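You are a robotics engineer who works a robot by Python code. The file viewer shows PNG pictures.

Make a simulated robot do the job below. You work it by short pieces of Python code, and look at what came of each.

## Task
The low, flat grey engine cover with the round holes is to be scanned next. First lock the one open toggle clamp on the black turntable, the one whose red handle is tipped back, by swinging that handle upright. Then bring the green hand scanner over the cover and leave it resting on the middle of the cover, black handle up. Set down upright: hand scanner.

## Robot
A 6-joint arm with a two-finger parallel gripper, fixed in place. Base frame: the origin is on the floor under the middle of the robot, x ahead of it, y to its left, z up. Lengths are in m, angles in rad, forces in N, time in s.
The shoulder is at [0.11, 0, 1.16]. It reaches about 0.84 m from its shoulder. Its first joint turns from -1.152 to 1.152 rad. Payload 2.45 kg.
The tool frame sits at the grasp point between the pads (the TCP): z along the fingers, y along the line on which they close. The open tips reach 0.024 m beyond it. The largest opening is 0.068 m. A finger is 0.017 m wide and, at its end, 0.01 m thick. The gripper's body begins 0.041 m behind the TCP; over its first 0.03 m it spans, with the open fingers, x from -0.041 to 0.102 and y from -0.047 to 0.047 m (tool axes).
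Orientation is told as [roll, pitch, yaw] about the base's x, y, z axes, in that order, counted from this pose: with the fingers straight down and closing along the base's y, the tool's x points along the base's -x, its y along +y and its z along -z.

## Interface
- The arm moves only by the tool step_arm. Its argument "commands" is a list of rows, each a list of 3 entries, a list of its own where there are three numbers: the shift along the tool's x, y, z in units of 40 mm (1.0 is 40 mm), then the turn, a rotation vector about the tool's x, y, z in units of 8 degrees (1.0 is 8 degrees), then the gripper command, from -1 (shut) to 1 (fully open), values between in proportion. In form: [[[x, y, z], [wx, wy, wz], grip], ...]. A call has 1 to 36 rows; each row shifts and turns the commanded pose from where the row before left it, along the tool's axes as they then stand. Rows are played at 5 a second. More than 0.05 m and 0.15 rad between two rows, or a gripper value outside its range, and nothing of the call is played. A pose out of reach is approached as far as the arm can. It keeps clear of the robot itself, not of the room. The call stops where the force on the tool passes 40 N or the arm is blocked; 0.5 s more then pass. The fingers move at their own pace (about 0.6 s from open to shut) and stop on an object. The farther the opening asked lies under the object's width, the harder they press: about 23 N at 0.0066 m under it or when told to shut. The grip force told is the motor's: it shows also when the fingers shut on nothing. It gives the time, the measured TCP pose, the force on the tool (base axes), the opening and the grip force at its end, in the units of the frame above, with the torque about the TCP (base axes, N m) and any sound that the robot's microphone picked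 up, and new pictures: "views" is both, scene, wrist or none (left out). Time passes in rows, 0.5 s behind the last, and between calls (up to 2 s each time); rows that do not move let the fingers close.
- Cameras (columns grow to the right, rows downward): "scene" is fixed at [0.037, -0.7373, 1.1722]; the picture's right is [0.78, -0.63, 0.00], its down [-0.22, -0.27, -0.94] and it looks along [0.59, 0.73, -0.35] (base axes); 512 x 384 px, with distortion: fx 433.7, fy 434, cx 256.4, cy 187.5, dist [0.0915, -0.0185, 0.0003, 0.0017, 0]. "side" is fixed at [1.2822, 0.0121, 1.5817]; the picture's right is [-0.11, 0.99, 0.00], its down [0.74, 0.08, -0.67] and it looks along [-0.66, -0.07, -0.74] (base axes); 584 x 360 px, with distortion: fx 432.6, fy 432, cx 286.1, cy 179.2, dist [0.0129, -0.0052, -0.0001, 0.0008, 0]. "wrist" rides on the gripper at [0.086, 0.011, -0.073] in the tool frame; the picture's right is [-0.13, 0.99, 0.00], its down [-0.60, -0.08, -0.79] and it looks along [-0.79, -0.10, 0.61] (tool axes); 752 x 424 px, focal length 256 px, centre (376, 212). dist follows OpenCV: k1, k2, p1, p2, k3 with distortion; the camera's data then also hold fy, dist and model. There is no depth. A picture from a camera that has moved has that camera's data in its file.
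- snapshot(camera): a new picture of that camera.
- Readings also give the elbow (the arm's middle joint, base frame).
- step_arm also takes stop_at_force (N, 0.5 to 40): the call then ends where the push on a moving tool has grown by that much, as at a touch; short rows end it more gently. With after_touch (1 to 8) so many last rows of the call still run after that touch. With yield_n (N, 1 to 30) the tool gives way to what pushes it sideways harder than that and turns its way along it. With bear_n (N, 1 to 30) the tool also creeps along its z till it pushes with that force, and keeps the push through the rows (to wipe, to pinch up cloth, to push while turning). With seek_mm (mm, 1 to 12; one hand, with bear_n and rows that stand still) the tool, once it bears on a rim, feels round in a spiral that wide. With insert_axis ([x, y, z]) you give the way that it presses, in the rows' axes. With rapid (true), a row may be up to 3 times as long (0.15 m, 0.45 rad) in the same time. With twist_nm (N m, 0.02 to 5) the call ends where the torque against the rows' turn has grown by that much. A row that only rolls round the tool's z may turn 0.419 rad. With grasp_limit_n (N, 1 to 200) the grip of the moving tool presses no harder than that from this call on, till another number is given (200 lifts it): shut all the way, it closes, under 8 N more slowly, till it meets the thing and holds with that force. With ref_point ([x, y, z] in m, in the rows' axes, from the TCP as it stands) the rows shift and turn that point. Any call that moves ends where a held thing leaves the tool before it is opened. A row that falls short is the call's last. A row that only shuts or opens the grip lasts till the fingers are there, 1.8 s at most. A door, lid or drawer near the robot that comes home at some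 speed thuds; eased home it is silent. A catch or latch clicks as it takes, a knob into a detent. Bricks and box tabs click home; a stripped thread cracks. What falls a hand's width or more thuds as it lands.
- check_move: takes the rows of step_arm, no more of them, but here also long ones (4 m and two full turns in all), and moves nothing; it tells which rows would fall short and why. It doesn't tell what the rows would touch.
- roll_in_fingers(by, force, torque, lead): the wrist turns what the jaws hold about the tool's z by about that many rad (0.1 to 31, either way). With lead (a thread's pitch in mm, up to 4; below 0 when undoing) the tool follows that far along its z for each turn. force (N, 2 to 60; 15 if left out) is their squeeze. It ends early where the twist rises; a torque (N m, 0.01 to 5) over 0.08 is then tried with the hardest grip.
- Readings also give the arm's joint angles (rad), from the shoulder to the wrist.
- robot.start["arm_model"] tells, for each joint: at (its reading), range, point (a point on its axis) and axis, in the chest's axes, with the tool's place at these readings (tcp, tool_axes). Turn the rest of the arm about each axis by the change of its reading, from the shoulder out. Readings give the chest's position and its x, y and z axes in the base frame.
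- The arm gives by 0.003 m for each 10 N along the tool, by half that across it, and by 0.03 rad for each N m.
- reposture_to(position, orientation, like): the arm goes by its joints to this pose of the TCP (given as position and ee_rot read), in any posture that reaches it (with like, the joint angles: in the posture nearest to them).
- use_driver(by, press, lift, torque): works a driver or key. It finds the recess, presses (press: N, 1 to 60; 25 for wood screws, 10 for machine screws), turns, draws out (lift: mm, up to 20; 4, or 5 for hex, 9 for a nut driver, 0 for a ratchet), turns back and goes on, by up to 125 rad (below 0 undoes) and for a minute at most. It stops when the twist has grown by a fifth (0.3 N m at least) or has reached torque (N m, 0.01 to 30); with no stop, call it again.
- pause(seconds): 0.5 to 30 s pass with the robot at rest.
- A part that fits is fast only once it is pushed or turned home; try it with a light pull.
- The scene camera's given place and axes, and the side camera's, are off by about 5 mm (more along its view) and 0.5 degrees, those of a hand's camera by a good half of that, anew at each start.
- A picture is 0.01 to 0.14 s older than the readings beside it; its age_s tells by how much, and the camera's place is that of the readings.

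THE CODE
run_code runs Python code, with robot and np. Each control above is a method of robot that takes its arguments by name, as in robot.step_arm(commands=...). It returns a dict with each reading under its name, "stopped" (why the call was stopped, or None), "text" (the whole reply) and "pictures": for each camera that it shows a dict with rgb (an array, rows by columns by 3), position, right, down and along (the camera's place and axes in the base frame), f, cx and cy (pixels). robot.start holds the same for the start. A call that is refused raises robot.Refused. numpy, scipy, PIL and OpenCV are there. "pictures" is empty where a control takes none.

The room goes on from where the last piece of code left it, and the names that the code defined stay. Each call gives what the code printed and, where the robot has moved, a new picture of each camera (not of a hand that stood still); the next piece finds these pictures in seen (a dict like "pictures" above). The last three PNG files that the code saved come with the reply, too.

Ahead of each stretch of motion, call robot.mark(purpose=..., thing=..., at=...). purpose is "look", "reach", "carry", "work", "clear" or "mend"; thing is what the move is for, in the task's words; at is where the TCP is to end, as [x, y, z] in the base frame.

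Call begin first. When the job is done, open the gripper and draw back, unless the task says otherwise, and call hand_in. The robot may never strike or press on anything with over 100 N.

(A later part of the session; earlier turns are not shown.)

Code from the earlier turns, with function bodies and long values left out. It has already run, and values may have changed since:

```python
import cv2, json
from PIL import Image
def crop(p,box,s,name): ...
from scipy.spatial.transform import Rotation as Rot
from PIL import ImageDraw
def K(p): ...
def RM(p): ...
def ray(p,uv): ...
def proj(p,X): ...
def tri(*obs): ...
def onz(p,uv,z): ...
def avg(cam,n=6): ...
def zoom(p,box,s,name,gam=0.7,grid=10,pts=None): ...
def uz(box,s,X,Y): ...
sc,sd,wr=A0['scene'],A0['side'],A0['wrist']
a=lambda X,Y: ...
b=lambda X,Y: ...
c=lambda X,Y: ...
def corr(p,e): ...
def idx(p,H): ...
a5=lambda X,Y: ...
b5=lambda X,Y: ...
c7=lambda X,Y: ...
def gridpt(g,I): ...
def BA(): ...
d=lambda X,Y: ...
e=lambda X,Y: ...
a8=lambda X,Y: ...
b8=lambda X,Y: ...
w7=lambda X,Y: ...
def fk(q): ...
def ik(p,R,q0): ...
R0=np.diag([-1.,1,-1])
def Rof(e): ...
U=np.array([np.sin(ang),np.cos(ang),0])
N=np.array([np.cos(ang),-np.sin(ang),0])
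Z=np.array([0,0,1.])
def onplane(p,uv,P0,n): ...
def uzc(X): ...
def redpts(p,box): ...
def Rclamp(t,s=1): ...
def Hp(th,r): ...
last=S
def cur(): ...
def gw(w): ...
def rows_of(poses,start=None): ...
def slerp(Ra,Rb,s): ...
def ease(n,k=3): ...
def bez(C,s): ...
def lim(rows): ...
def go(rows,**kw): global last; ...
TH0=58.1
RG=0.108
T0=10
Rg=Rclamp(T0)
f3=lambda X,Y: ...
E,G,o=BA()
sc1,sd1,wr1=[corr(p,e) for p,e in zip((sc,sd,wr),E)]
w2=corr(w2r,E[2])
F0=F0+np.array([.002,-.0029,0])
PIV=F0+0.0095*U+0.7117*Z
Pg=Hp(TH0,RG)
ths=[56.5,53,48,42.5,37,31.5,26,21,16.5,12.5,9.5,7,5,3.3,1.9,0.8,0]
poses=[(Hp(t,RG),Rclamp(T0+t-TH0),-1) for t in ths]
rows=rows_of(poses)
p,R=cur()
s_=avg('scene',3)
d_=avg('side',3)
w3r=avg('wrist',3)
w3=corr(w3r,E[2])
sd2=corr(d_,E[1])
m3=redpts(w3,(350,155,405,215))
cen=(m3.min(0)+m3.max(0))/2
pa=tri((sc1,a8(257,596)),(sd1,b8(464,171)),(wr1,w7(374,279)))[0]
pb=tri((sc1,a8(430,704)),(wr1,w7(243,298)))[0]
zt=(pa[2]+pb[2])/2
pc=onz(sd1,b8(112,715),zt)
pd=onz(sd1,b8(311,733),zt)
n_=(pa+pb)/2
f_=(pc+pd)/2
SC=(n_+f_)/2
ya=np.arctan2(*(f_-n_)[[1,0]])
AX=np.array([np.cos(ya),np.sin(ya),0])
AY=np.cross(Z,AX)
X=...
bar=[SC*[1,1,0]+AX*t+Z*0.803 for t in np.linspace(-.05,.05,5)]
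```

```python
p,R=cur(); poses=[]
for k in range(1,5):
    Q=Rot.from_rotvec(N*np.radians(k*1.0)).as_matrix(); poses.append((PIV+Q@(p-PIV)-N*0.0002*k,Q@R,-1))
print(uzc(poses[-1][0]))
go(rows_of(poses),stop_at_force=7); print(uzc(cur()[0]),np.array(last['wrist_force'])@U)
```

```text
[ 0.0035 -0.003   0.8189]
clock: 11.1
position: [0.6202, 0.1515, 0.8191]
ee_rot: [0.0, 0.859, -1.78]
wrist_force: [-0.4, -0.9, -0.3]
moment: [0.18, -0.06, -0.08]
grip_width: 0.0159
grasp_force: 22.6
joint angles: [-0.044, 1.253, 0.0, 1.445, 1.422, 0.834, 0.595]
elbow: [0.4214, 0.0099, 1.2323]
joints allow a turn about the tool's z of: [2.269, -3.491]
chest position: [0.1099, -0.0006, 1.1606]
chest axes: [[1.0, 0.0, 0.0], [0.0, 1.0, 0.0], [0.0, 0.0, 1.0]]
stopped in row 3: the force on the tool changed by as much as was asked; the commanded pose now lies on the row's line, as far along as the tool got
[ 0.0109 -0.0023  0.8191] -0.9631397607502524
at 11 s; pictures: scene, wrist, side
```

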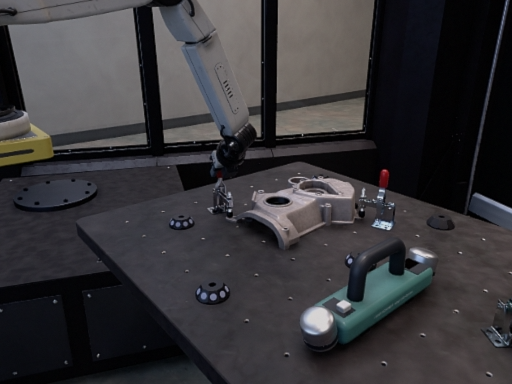

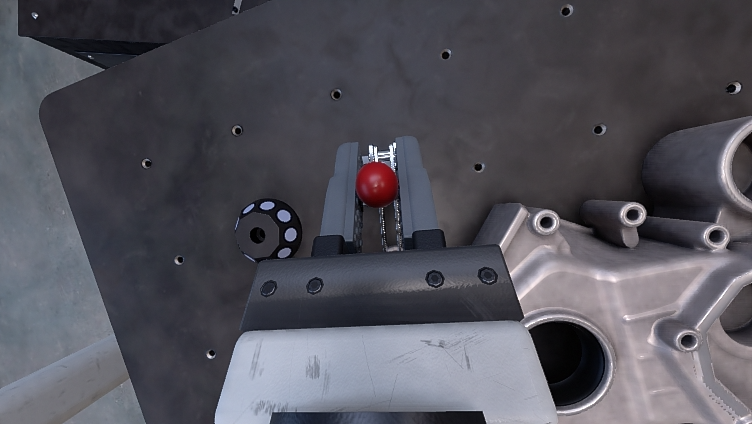

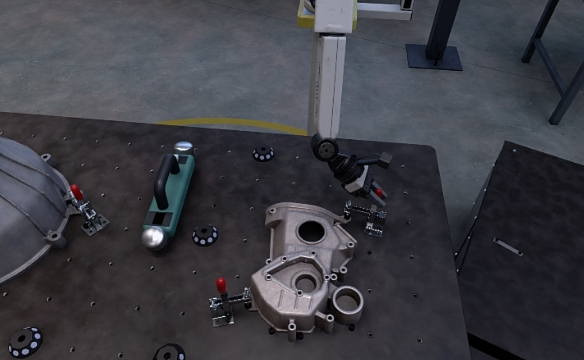

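```python
def Rscan(yaw,lean): return Rot.from_euler('xyz',[0,-np.radians(lean),yaw]).as_matrix()@R0
LEAN=19
Rs=Rscan(ya,LEAN); print(Rs)
Ps=SC*[1,1,0]-0.001*AX+0.804*Z
Pspre=Ps-0.07*Rs[:,2]
p,R=cur(); Pb=p-0.055*R[:,2]+0.015*Z
g1=gw(.046); g2=gw(.058)
poses1=[(p,R,g1)]+[(p+(Pb-p)*s,R,g1) for s in ease(4,1.5)]
C=[Pb,Pb+[-.01,-.11,.10],Pspre+[-.02,.07,.11],Pspre]
poses2=[(bez(C,s),slerp(R,Rs,min(1,s/.95)),g1+(g2-g1)*s) for s in ease(19)]
r1=rows_of(poses1); r2=rows_of(poses2,(Pb,R)); print(lim(r1),lim(r2))
q=np.array(last['joint angles'])
for P_,R_,g in poses1+poses2+[(Ps,Rs,0),(np.array([.78,0,.93]),Rs,0),(np.array([.78,0,.865]),Rs,0)]:
    q,er=ik(P_,R_,q); print(P_.round(3),q.round(2),round(er,4))
ck=robot.check_move(commands=r1+r2); print(ck['text'])
if 'every row is in reach' in ck['text'] and lim(r2)[0]<.05 and lim(r2)[1]<.15:
    robot.mark(purpose="clear",thing="red handle of the toggle clamp",at=Pb.tolist()); go(r1)
    robot.mark(purpose="reach",thing="black handle of the green hand scanner",at=Ps.tolist()); go(r2)
    print(cur()[0]-Pspre,Rot.from_matrix(cur()[1].T@Rs).as_rotvec())
    w4r=avg('wrist',3); w4=corr(w4r,E[2])
    I=np.array([[i,j] for i in range(0,5) for j in range(-7,0)])
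    bar=[SC*[1,1,0]+AX*t+Z*0.807 for t in np.linspace(-.05,.05,5)]
    zoom(w4,(150,0,600,300),3,'a.png',grid=20,pts=np.vstack([gridpt(G,I),bar,[pa,pb,pc,pd]]))
```

```text
[[-0.9448 -0.0379  0.3253]
 [-0.0358  0.9993  0.0123]
 [-0.3256  0.     -0.9455]]
(np.float64(0.023494929229924463), np.float64(0.0)) (np.float64(0.03620088729630481), np.float64(0.1347547820178366))
[0.62  0.152 0.819] [-0.04  1.25  0.    1.45  1.42  0.83  0.59] 0.0
[0.619 0.146 0.826] [-0.03  1.23  0.    1.47  1.41  0.84  0.59] 0.0
[0.616 0.131 0.845] [-0.    1.17  0.    1.52  1.38  0.85  0.6 ] 0.0
[0.613 0.117 0.863] [0.03 1.12 0.   1.56 1.35 0.87 0.61] 0.0
[0.612 0.111 0.87 ] [ 0.04  1.1  -0.    1.58  1.33  0.88  0.61] 0.0
[0.611 0.107 0.874] [0.05 1.08 0.   1.58 1.31 0.88 0.61] 0.0
[0.61  0.095 0.883] [0.07 1.05 0.   1.59 1.24 0.88 0.6 ] 0.0
[0.608 0.073 0.897] [0.1  1.01 0.   1.6  1.12 0.88 0.57] 0.0
[0.604 0.045 0.911] [0.14 0.96 0.   1.61 0.99 0.89 0.52] 0.0
[0.6   0.014 0.923] [0.19 0.92 0.   1.61 0.87 0.9  0.47] 0.0
[ 0.596 -0.018  0.933] [0.24 0.89 0.   1.61 0.77 0.91 0.39] 0.0
[ 0.592 -0.053  0.94 ] [0.29 0.87 0.   1.6  0.67 0.91 0.31] 0.0
[ 0.588 -0.088  0.945] [0.34 0.85 0.   1.59 0.58 0.91 0.21] 0.0
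[ 0.584 -0.124  0.948] [0.39 0.84 0.   1.58 0.5  0.9  0.1 ] 0.0
[ 0.58  -0.16   0.949] [ 0.44  0.84  0.    1.56  0.44  0.88 -0.02] 0.0
[ 0.576 -0.195  0.947] [ 0.49  0.85  0.    1.54  0.39  0.84 -0.15] 0.0
[ 0.573 -0.228  0.942] [ 0.54  0.87  0.    1.52  0.35  0.8  -0.29] 0.0
[ 0.571 -0.26   0.936] [ 0.59  0.89  0.    1.49  0.33  0.75 -0.44] 0.0
[ 0.57  -0.289  0.926] [ 0.63  0.92  0.    1.46  0.33  0.7  -0.6 ] 0.0
[ 0.569 -0.315  0.914] [ 0.67  0.96  0.    1.43  0.35  0.64 -0.78] 0.0
[ 0.57  -0.338  0.899] [ 0.7   1.01  0.    1.4   0.4   0.57 -0.97] 0.0
[ 0.572 -0.354  0.884] [ 0.72  1.06  0.    1.36  0.47  0.52 -1.14] 0.0
[ 0.573 -0.362  0.874] [ 0.73  1.1   0.    1.31  0.46  0.53 -1.15] 0.0
[ 0.574 -0.365  0.87 ] [ 0.73  1.12  0.    1.3   0.46  0.53 -1.15] 0.0
[ 0.597 -0.364  0.804] [ 0.71  1.33  0.    1.09  0.46  0.52 -1.12] 0.0
[0.78 0.   0.93] [ 0.    1.19  0.    0.93  0.02  0.69 -0.05] 0.0
[0.78  0.    0.865] [ 0.    1.34  0.    0.84  0.02  0.63 -0.06] 0.0
every row is in reach
clock: 12.8
position: [0.6116, 0.1126, 0.8701]
ee_rot: [-0.007, 0.849, -1.786]
wrist_force: [-0.1, 0.4, 0.0]
moment: [0.0, -0.01, -0.04]
grip_width: 0.0458
grasp_force: 0.2
joint angles: [0.038, 1.093, 0.0, 1.578, 1.325, 0.869, 0.628]
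elbow: [0.4028, -0.013, 1.2806]
joints allow a turn about the tool's z of: [2.269, -3.491]
chest position: [0.1099, -0.0006, 1.1606]
chest axes: [[1.0, 0.0, 0.0], [0.0, 1.0, 0.0], [0.0, 0.0, 1.0]]
clock: 17.0
position: [0.575, -0.363, 0.8735]
ee_rot: [-0.009, -0.329, 0.039]
wrist_force: [0.4, -0.9, -0.3]
moment: [0.01, 0.05, 0.01]
grip_width: 0.0579
grasp_force: 0.1
joint angles: [0.728, 1.107, 0.0, 1.302, 0.447, 0.531, -1.131]
elbow: [0.3331, -0.1978, 1.2779]
joints allow a turn about the tool's z of: [4.014, -1.745]
chest position: [0.1099, -0.0006, 1.1606]
chest axes: [[1.0, 0.0, 0.0], [0.0, 1.0, 0.0], [0.0, 0.0, 1.0]]
[0.001  0.0018 0.0033] [-0.0086 -0.0026  0.0011]
at 17 s; pictures: scene, wrist, side, a.png
```

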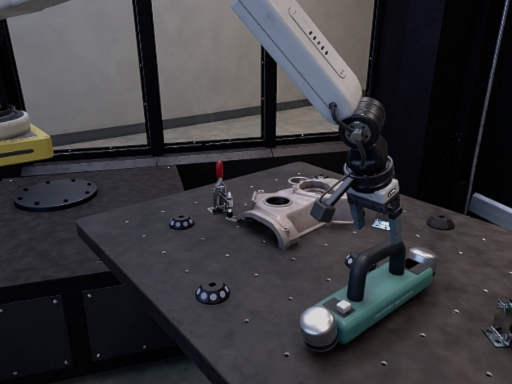

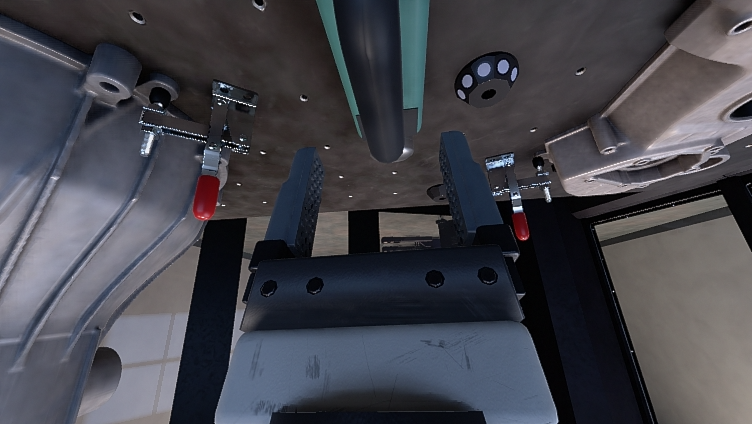

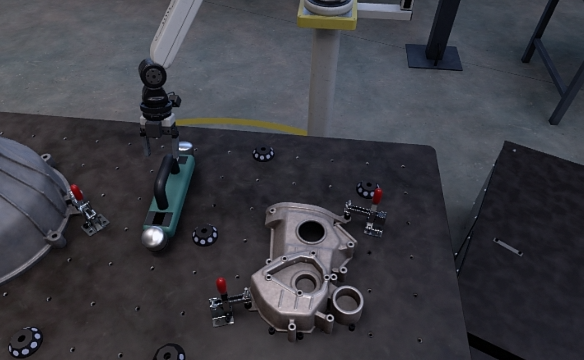

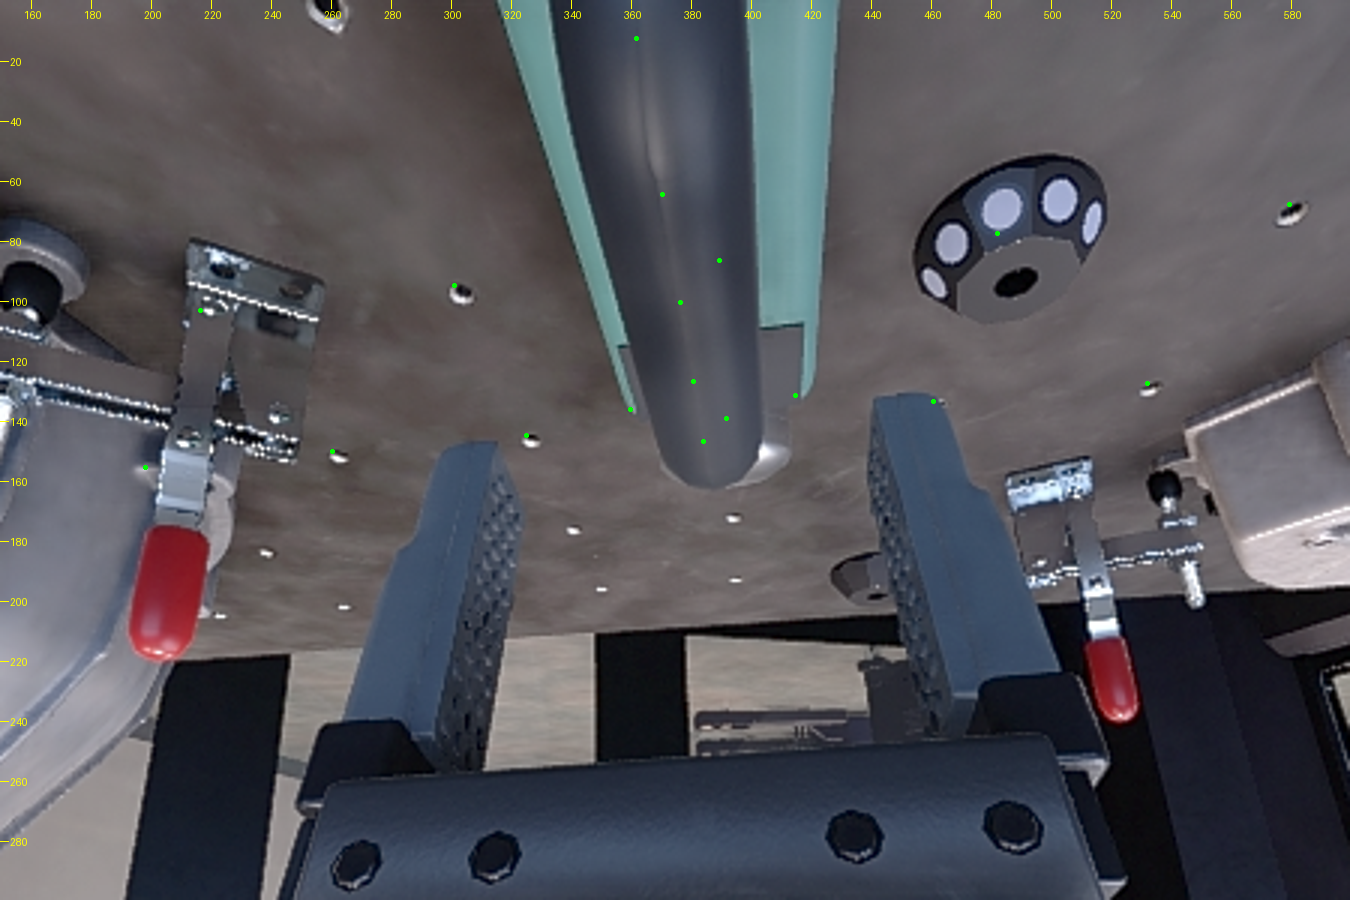

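```python
offs=[]
for l,r_ in [((551,10),(748,10)),((588,200),(756,200)),((636,400),(762,400))]:
    o_,d1=ray(w4,f3(*l)); _,d2=ray(w4,f3(*r_)); dm=(d1+d2)/np.linalg.norm(d1+d2); t=(0.807-o_[2])/dm[2]; X=o_+dm*t
    print((X-SC)@AX,(X-SC)@AY,'dia',t*np.linalg.norm(d1-d2)); offs.append((X-SC)@AY)
Ps=SC*[1,1,0]+np.mean(offs)*AY+0.804*Z; print(Ps)
p,R=cur()
st=((p+Pspre)/2,slerp(R,Rs,.5))
poses=[(st[0]+(Ps-st[0])*s,slerp(st[1],Rs,s),g2) for s in ease(6,2)]+[(Ps,Rs,-1)]
go(rows_of(poses,st)); print(cur()[0]-Ps)
Pgr,Rgr=cur()
# top view of the cover
xs=np.arange(.56,.98,.0005); ys=np.arange(-.18,.18,.0005)
XX,YY=np.meshgrid(xs,ys,indexing='ij'); uv=proj(sd1,np.c_[XX.ravel(),YY.ravel(),np.full(XX.size,.766)]).reshape(*XX.shape,2).astype(np.float32)
im=Image.fromarray(cv2.remap(sd['rgb'],uv[...,0],uv[...,1],cv2.INTER_CUBIC)); dr=ImageDraw.Draw(im)
tp=lambda x,y:((y+.18)/.0005,(x-.56)/.0005)
for x in np.arange(.6,.97,.05): dr.text(tp(x,-.178),'%.2f'%x,fill='yellow'); dr.line([tp(x,-.18),tp(x,-.17)],fill='yellow')
for y in np.arange(-.15,.16,.05): dr.text(tp(.565,y),'%.2f'%y,fill='yellow'); dr.line([tp(.56,y),tp(.565,y)],fill='yellow')
cx,cy=.778,0.0
dr.rectangle([tp(cx-.13,cy-.038),tp(cx+.13,cy+.038)],outline='lime')
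for s in (-1,1): dr.rectangle([tp(cx+s*.065-.011,cy-.025),tp(cx+s*.065+.011,cy+.025)],outline='red'); dr.ellipse([tp(cx+s*.152-.027,cy-.027),tp(cx+s*.152+.027,cy+.027)],outline='cyan')
dr.ellipse([tp(cx-.002,cy-.002),tp(cx+.002,cy+.002)],fill='lime'); im.save('a.png')
```

```text
-0.053177616976220664 0.00239219023558679 dia 0.025846695168628243
-0.02374811843201069 0.0014648218378565088 dia 0.02813448844189082
0.03203014372707732 0.0004997701022860319 dia 0.0297574227400512
[ 0.5977 -0.3624  0.804 ]
clock: 18.9
position: [0.5982, -0.361, 0.8052]
ee_rot: [-0.001, -0.335, 0.039]
wrist_force: [-0.1, 0.6, 1.0]
moment: [-0.13, -0.04, -0.03]
grip_width: 0.0267
grasp_force: 23.0
joint angles: [0.702, 1.325, 0.0, 1.093, 0.457, 0.518, -1.115]
elbow: [0.3496, -0.2027, 1.2112]
joints allow a turn about the tool's z of: [4.014, -1.92]
chest position: [0.1099, -0.0006, 1.1606]
chest axes: [[1.0, 0.0, 0.0], [0.0, 1.0, 0.0], [0.0, 0.0, 1.0]]
[0.0005 0.0014 0.0012]
at 19 s; pictures: scene, wrist, side, a.png
```

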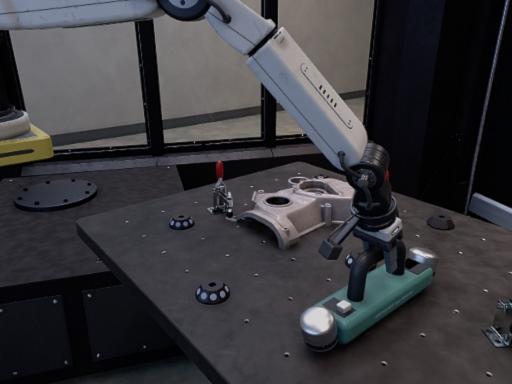

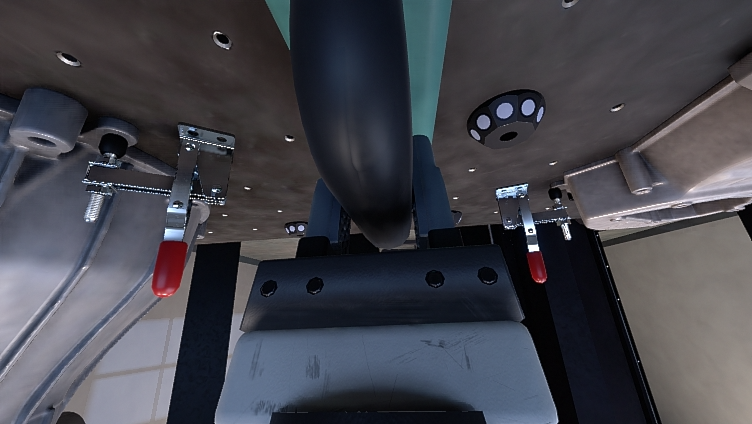

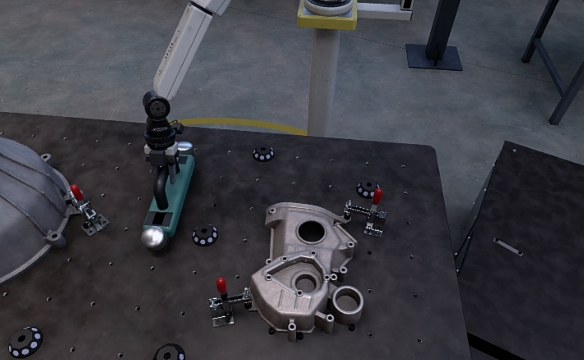

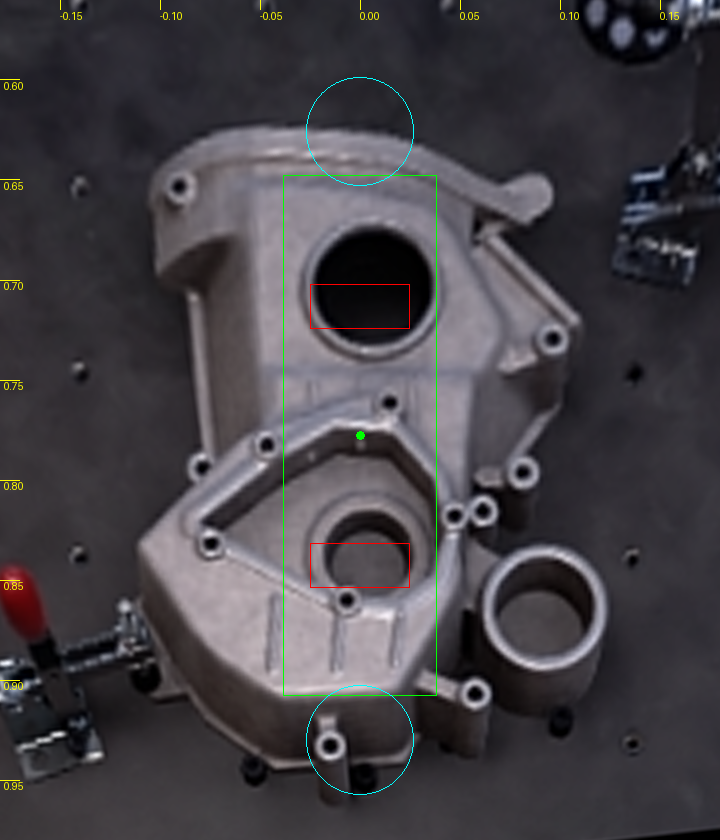

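```python
robot.mark(purpose="carry",thing="green hand scanner",at=[0.78,0.0,0.873])
PL=Ps+[0,0,.045]
poses=[(Ps+(PL-Ps)*s,Rs,-1) for s in ease(5,2)]
go(rows_of(poses,(Ps,Rs))); print(cur()[0]-PL)
s_=avg('scene',3); zoom(s_,(280,170,460,360),6,'a.png')
```

```text
clock: 20.2
position: [0.5976, -0.3618, 0.8498]
ee_rot: [0.001, -0.335, 0.039]
wrist_force: [-0.3, -0.3, -8.1]
moment: [0.01, -0.05, 0.02]
grip_width: 0.0267
grasp_force: 22.7
joint angles: [0.703, 1.206, 0.0, 1.176, 0.433, 0.553, -1.087]
elbow: [0.3421, -0.1996, 1.2477]
joints allow a turn about the tool's z of: [4.014, -1.92]
chest position: [0.11, -0.0007, 1.1606]
chest axes: [[1.0, 0.0, -0.0001], [0.0, 1.0, 0.0001], [0.0001, -0.0001, 1.0]]
[-0.0001  0.0006  0.0008]
at 20 s; pictures: scene, wrist, side, a.png
```

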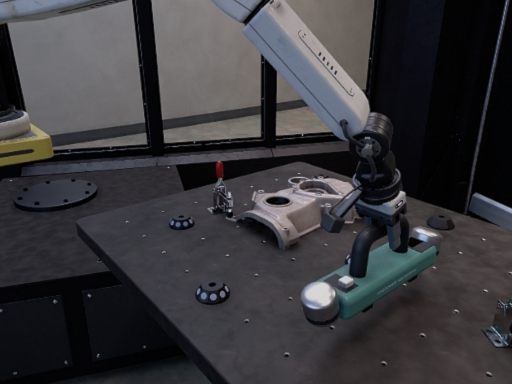

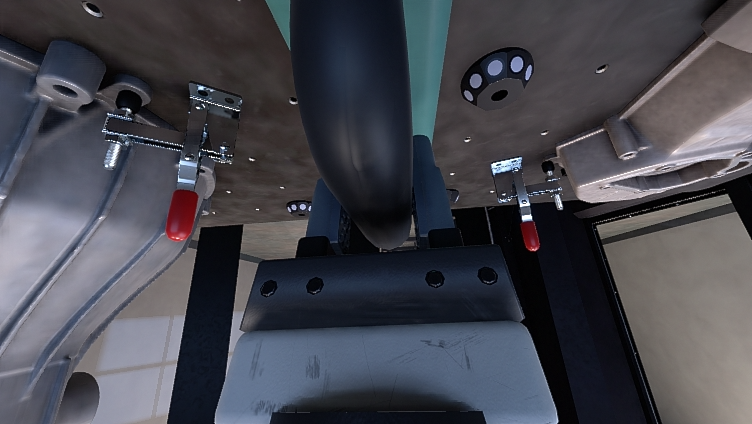

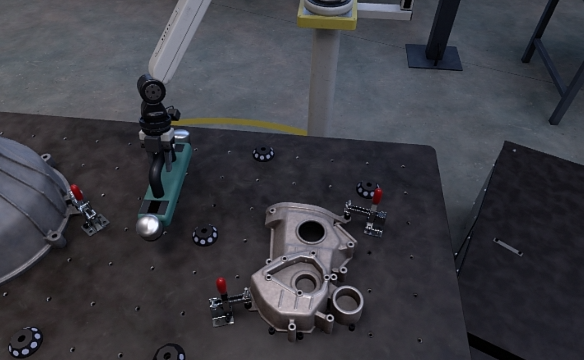

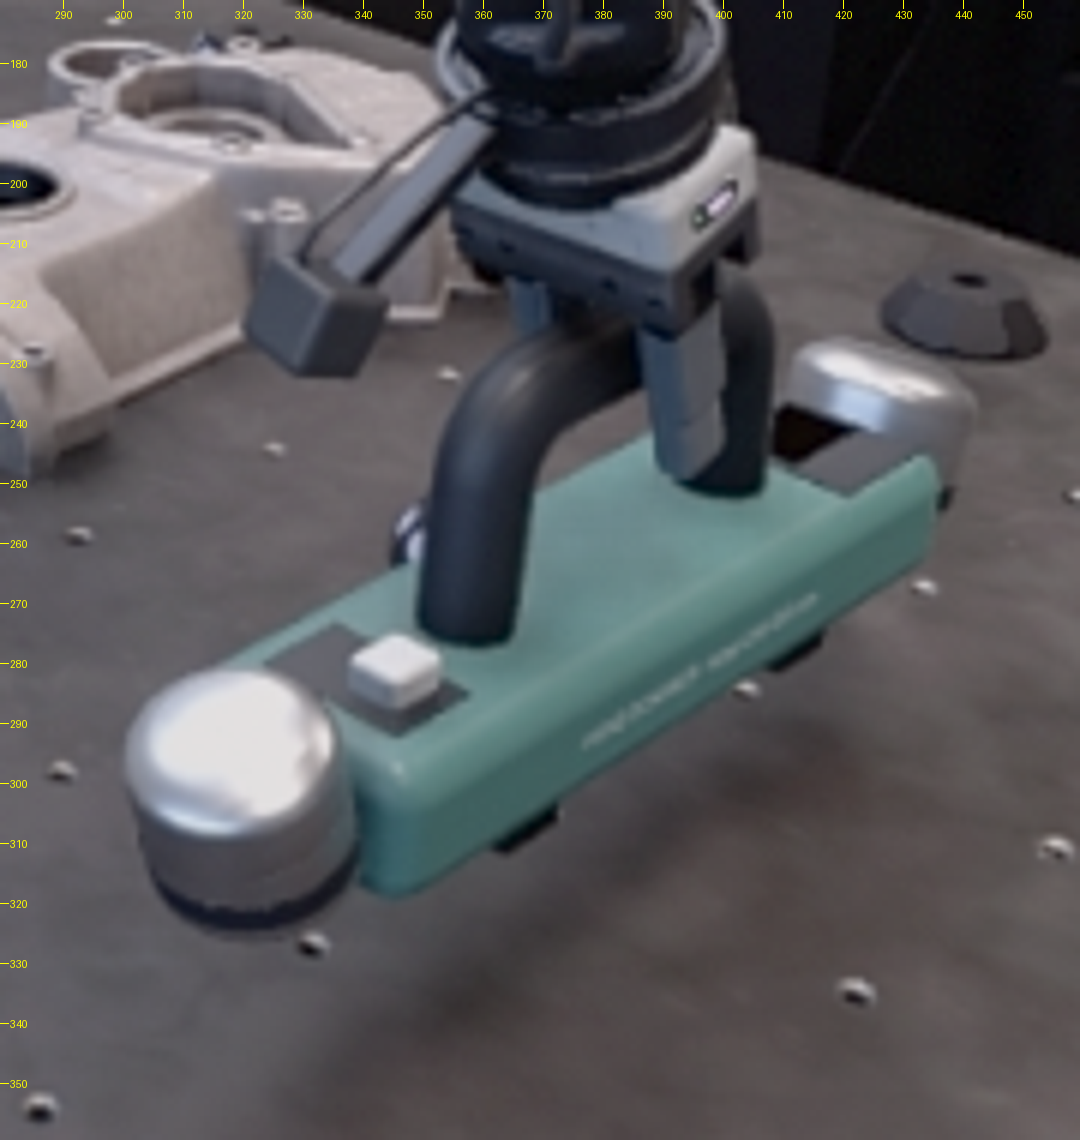

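```python
sc3=corr(s_,E[0]); z6=lambda X,Y:uz((280,170),6,X,Y)
dl=cur()[0]-Pgr; SCn=SC+dl; print(dl)
loc=lambda X:np.array([(X-SCn)@AX,(X-SCn)@AY,X[2]-dl[2]-G[2]])
for q in [(503,854),(557,819),(775,672),(822,646)]: print('foot',loc(onz(sc3,z6(*q),G[2]+dl[2])))
for q in [(263,663),(337,622),(398,737),(471,693),(848,496)]: print('panel',loc(onz(sc3,z6(*q),SC[2]+dl[2])))
for w in (.032,.035,.038): print('belly edge',w,loc(onplane(sc3,z6(650,745),SCn-w*AY,AY)))
# the same lower edge seen from the start wrist picture (+y side) and the body's width from the side camera
for w in (.032,.035,.038): X=onplane(wr1,w7(880,420),SC+w*AY,AY); print(w,X[2]-G[2])
for q in [(150,597),(385,625)]: X=onz(sd1,b8(*q),.742); print((X-SC)@AY)
print('hole',[onz(sd1,e(*q),.7555).round(4) for q in [(466,290),(677,292),(449,288),(694,292),(571,205),(571,376),(571,394)]])
for n,p_,q in [('boss mid',(886,258),(356,508)),('boss -y',(1080,254),(230,658)),('hole',(521,321),(571,290))]: print(n,tri((sc1,d(*p_)),(sd1,e(*q))))
zoom(w2,(440,110,720,260),5,'a.png',gam=.9,grid=20,pts=[onz(sd1,e(477,782),z) for z in (.76,.765,.77)])
```

```text
[-0.0006 -0.0008  0.0446]
foot [-0.0769 -0.0282  0.    ]
foot [-0.0537 -0.0285  0.    ]
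foot [ 0.0528 -0.0275  0.    ]
foot [ 0.0756 -0.0288  0.    ]
panel [-0.1177  0.0206  0.0503]
panel [-0.0879  0.0208  0.0503]
panel [-0.1173 -0.0224  0.0503]
panel [-0.0881 -0.0223  0.0503]
panel [ 0.076  -0.0301  0.0503]
belly edge 0.032 [-0.0179 -0.032   0.009 ]
belly edge 0.035 [-0.0231 -0.035   0.0128]
belly edge 0.038 [-0.0283 -0.038   0.0167]
0.032 0.0056496799483891635
0.035 0.007527294668627338
0.038 0.009404909388865512
-0.03423425875126622
0.040158598776677296
hole [array([ 0.6993, -0.0242,  0.7555]), array([0.6932, 0.0367, 0.7555]), array([ 0.6992, -0.0291,  0.7555]), array([0.6926, 0.0416, 0.7555]), array([0.6653, 0.0039, 0.7555]), array([0.7257, 0.0082, 0.7555]), array([0.7317, 0.0087, 0.7555])]
boss mid (array([ 0.7835, -0.0468,  0.7682]), [[-0.0, -0.0], [-0.0, 0.0]])
boss -y (array([ 0.8314, -0.0748,  0.7661]), [[-0.0, -0.0], [-0.0, 0.0]])
hole (array([0.6958, 0.0061, 0.7553]), [[-0.0, -0.0], [-0.0, 0.0]])
at 20 s; pictures: a.png
```

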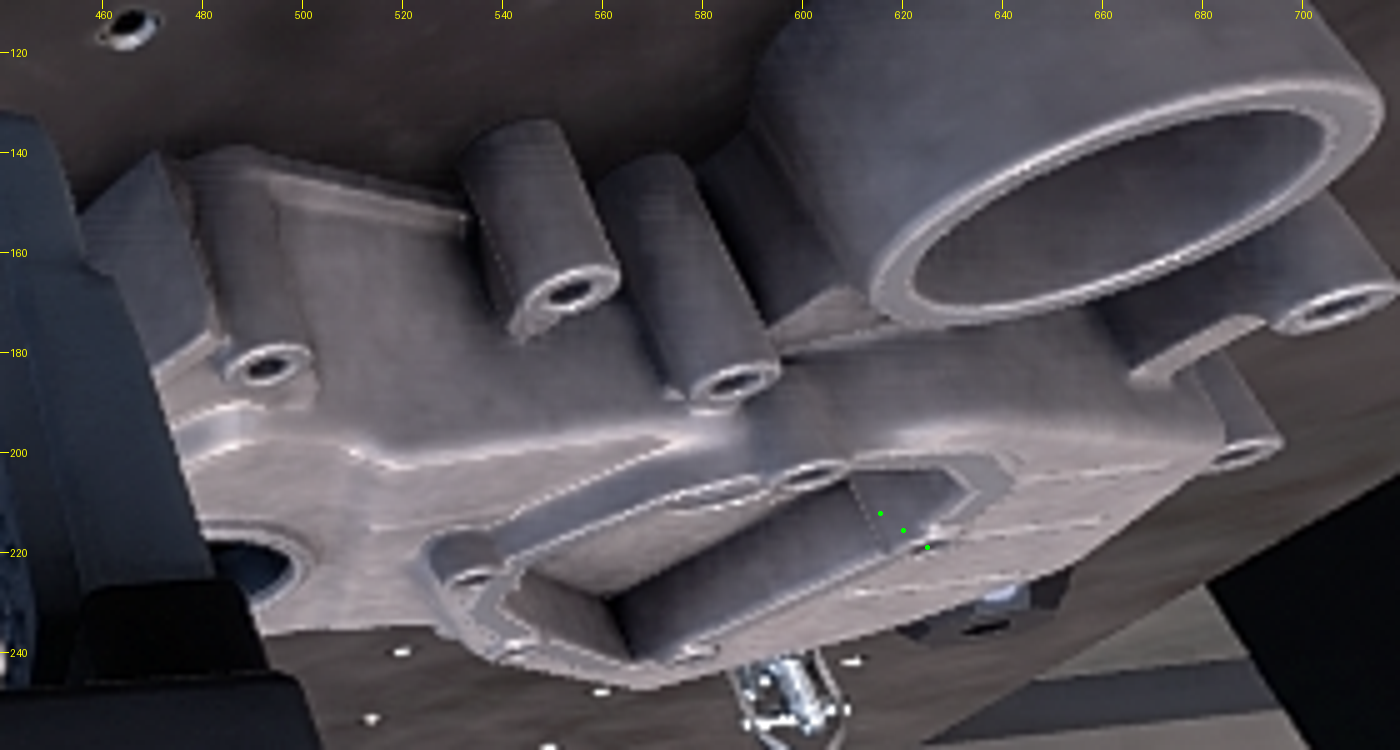

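```python
Rp=Rscan(0.0,LEAN+4.2); Pp=np.array([0.778,0.002,0.8706]); Pab=Pp+[0,0,.02]
C=[PL,PL+[0,.0,.15],np.array([.66,-.13,1.0]),Pab+[-.02,0,.10],Pab]
ss=np.linspace(0,1,400); pts=np.array([bez(C,s) for s in ss]); L=np.r_[0,np.cumsum(np.linalg.norm(np.diff(pts,axis=0),axis=1))]
poses=[(bez(C,np.interp(s*L[-1],L,ss)),slerp(Rs,Rp,s),-1) for s in ease(20,5)]
for P_,_,_ in poses: print(P_.round(3))
rows=rows_of(poses,(PL,Rs)); print(lim(rows))
ck=robot.check_move(commands=rows); print(ck['text'])
if 'every row is in reach' in ck['text']:
    robot.mark(purpose="carry",thing="green hand scanner",at=Pp.tolist())
    go(rows); print(cur()[0]-Pab)
    s_=avg('scene',3); d_=avg('side',3)
    zoom(s_,(205,110,400,260),6,'a.png'); zoom(d_,(220,150,400,350),5,'b.png')
```

```text
[ 0.598 -0.362  0.853]
[ 0.598 -0.362  0.864]
[ 0.599 -0.358  0.881]
[ 0.602 -0.348  0.903]
[ 0.608 -0.329  0.927]
[ 0.616 -0.303  0.946]
[ 0.626 -0.274  0.96 ]
[ 0.638 -0.244  0.97 ]
[ 0.65  -0.213  0.977]
[ 0.663 -0.182  0.98 ]
[ 0.677 -0.151  0.981]
[ 0.692 -0.121  0.98 ]
[ 0.708 -0.091  0.976]
[ 0.724 -0.062  0.968]
[ 0.741 -0.036  0.956]
[ 0.757 -0.015  0.939]
[ 0.768 -0.004  0.921]
[0.774 0.001 0.905]
[0.777 0.002 0.895]
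[0.778 0.002 0.891]
(np.float64(0.033845641617873824), np.float64(0.005428334825224375))
every row is in reach
clock: 24.7
position: [0.7777, 0.0009, 0.8913]
ee_rot: [-0.002, -0.408, 0.005]
wrist_force: [-0.4, 0.1, -7.9]
moment: [-0.02, 0.0, 0.02]
grip_width: 0.0267
grasp_force: 23.0
joint angles: [-0.002, 1.227, 0.0, 0.997, 0.0, 0.511, -0.002]
elbow: [0.4211, 0.0037, 1.2411]
joints allow a turn about the tool's z of: [2.967, -2.967]
chest position: [0.1101, -0.0006, 1.1606]
chest axes: [[1.0, 0.0, -0.0002], [0.0, 1.0, 0.0], [0.0002, 0.0, 1.0]]
[-0.0003 -0.0011  0.0007]
at 25 s; pictures: scene, wrist, side, a.png, b.png
```

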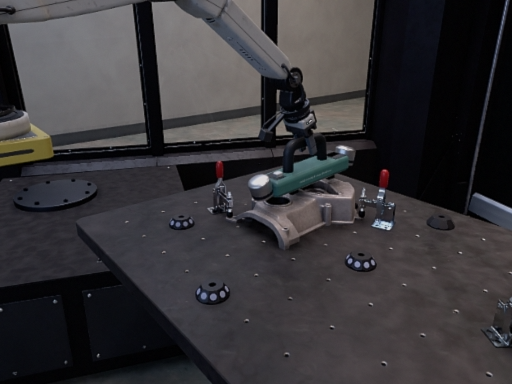

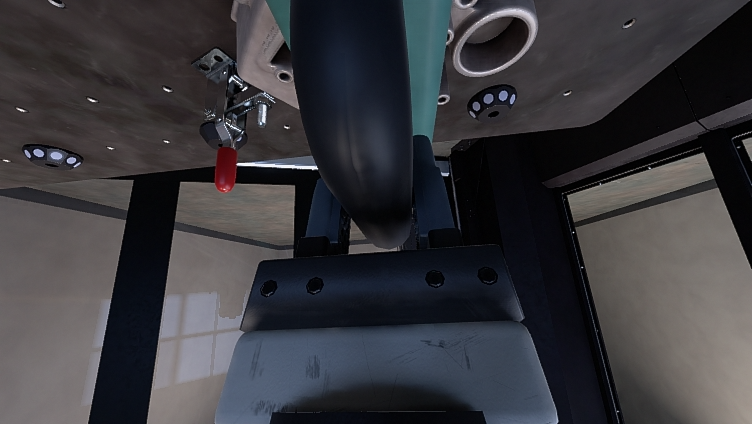

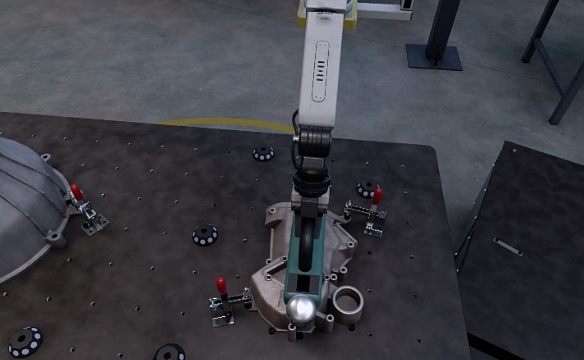

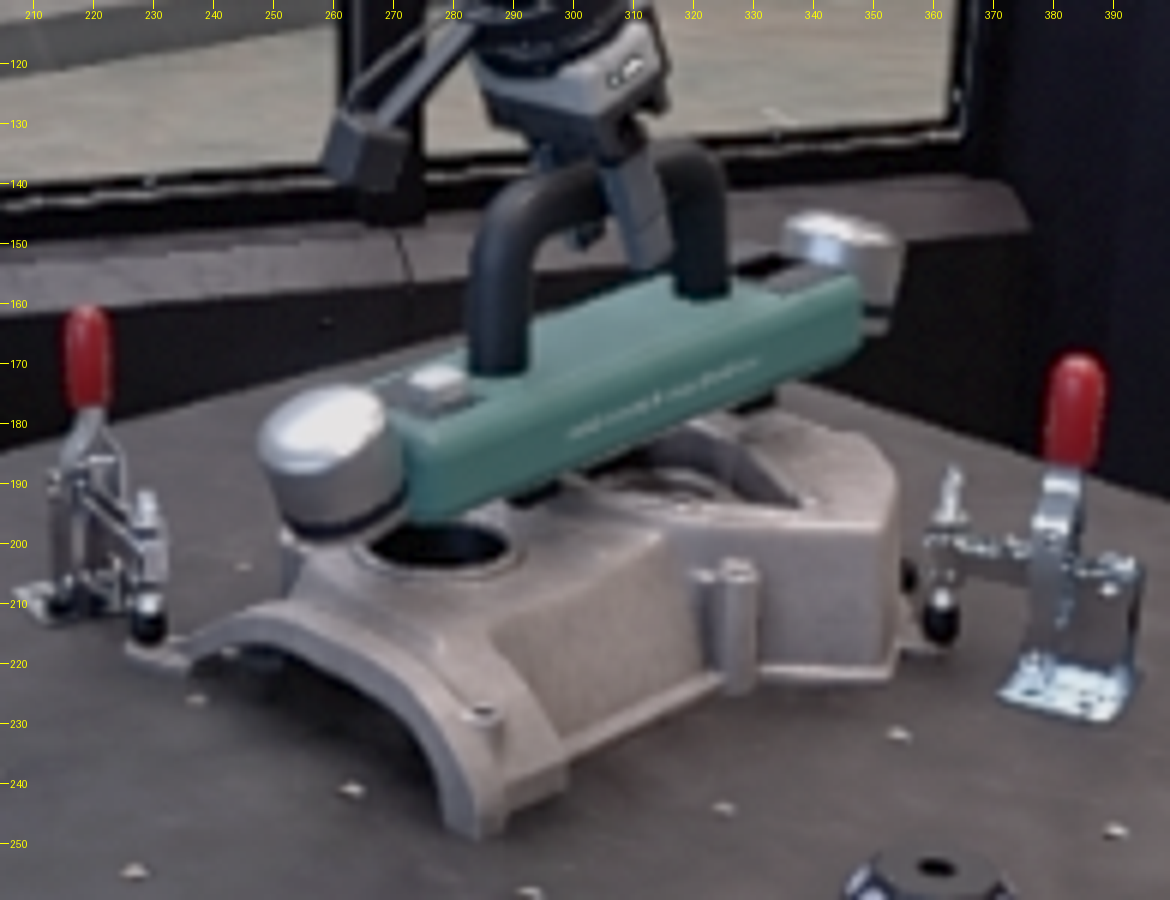

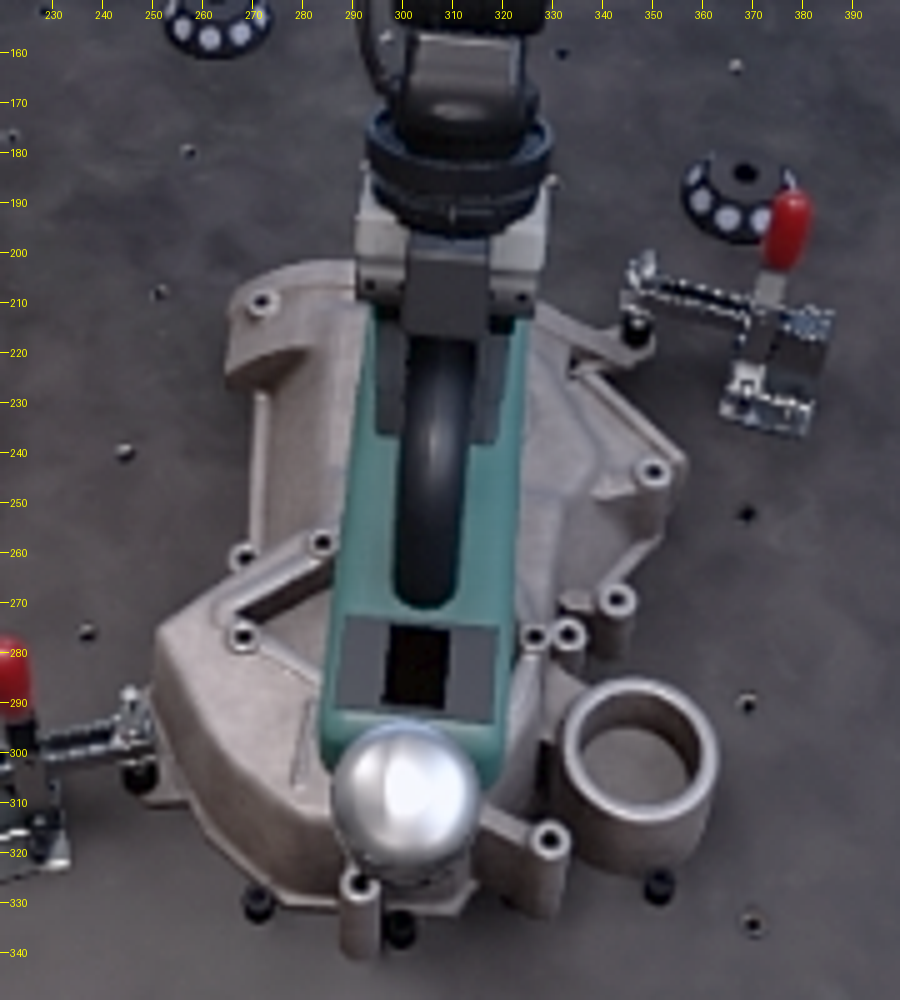

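```python
dz=np.cumsum([.004,.005,.004,.003,.002,.002,.002,.002,.002,.002,.002])
poses=[(Pab-[0,0,k],Rp,-1) for k in dz]
go(rows_of(poses,(Pab,Rp)),stop_at_force=8); print(cur()[0]-Pp)
s_=avg('scene',3); d_=avg('side',3); s_pre,d_pre=s_,d_
zoom(s_,(225,125,375,245),8,'a.png')
```

```text
clock: 27.4
position: [0.778, 0.0025, 0.869]
ee_rot: [-0.007, -0.411, 0.004]
wrist_force: [-1.2, 1.0, -6.0]
moment: [-0.01, 0.0, 0.0]
grip_width: 0.0267
grasp_force: 22.6
joint angles: [-0.007, 1.278, 0.0, 0.972, -0.017, 0.48, 0.017]
elbow: [0.4225, -0.0001, 1.2254]
joints allow a turn about the tool's z of: [2.967, -2.967]
chest position: [0.11, -0.0006, 1.1606]
chest axes: [[1.0, 0.0, -0.0001], [0.0, 1.0, 0.0], [0.0001, 0.0, 1.0]]
stopped in row 11: the force on the tool changed by as much as was asked; the commanded pose now lies on the row's line, as far along as the tool got
[ 0.      0.0005 -0.0016]
at 27 s; pictures: scene, wrist, side, a.png
```

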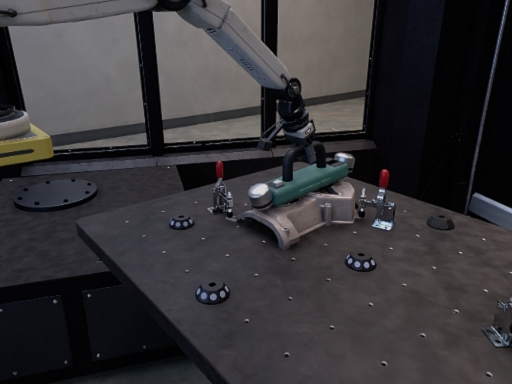

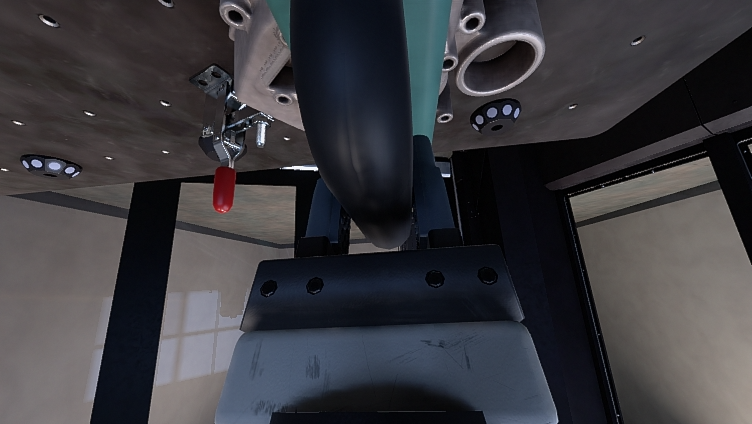

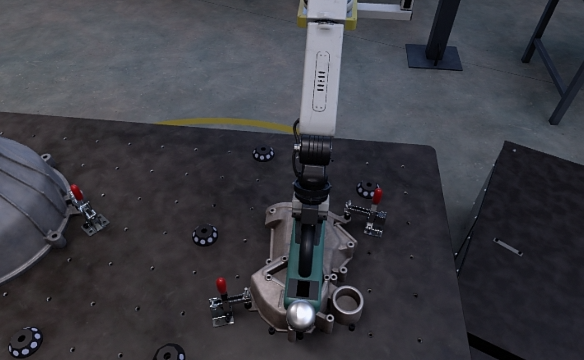

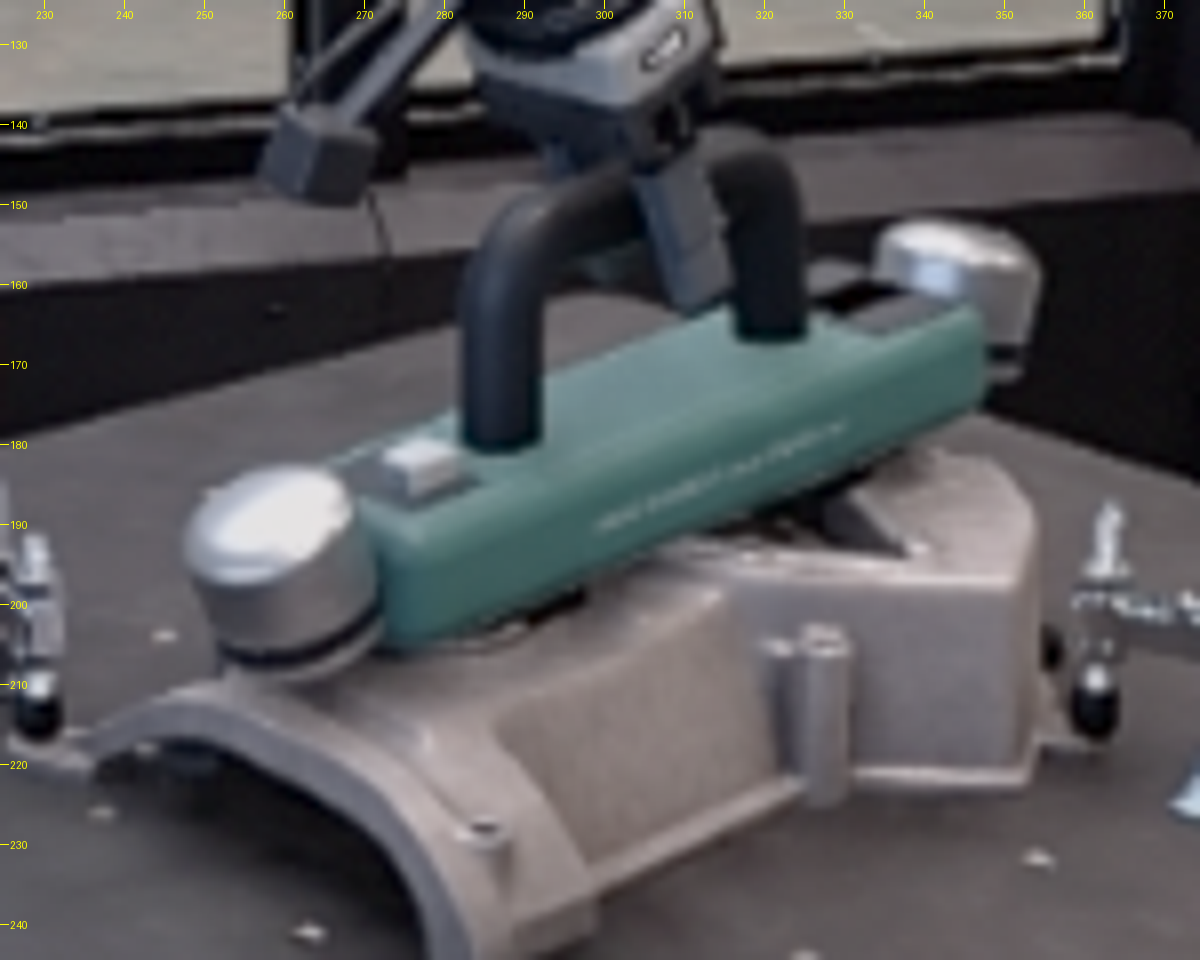

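```python
p,R=cur()
go(rows_of([(p-[0,0,.0012],R,-1),(p-[0,0,.0024],R,-1)]))
if last['wrist_force'][2]>-3.5 and np.linalg.norm(last['moment'])<0.4:
    p,R=cur(); Pend=p-0.07*R[:,2]+np.array([-.09,0,.09])
    robot.mark(purpose="clear",thing="green hand scanner",at=Pend.tolist())
    go(rows_of([(p,R,gw(.034)),(p,R,1)]))
s_=avg('scene',3); d_=avg('side',3)
zoom(s_,(225,125,375,245),8,'a.png'); zoom(d_,(220,150,400,350),5,'b.png')
```

```text
clock: 27.9
position: [0.7782, 0.0023, 0.8692]
ee_rot: [-0.005, -0.411, 0.002]
wrist_force: [-1.0, -0.4, -2.7]
moment: [-0.15, -0.14, -0.06]
grip_width: 0.0267
grasp_force: 23.3
joint angles: [-0.005, 1.279, 0.0, 0.967, -0.014, 0.485, 0.014]
elbow: [0.4225, -0.0001, 1.2254]
joints allow a turn about the tool's z of: [2.967, -2.967]
chest position: [0.1099, -0.0006, 1.1606]
chest axes: [[1.0, 0.0, 0.0], [0.0, 1.0, 0.0], [0.0, 0.0, 1.0]]
clock: 29.6
position: [0.7783, 0.0033, 0.8692]
ee_rot: [-0.007, -0.419, 0.003]
wrist_force: [-0.8, 0.6, 0.0]
mean force: [-0.38, -0.01, -1.25]
moment: [-0.01, 0.01, 0.01]
grip_width: 0.0679
grasp_force: 0.1
joint angles: [-0.007, 1.276, 0.0, 0.974, -0.019, 0.473, 0.019]
elbow: [0.4228, 0.0005, 1.2233]
joints allow a turn about the tool's z of: [2.967, -2.967]
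chest position: [0.1099, -0.0006, 1.1606]
chest axes: [[1.0, 0.0, 0.0], [0.0, 1.0, 0.0], [0.0, 0.0, 1.0]]
at 30 s; pictures: scene, wrist, side, a.png, b.png
```

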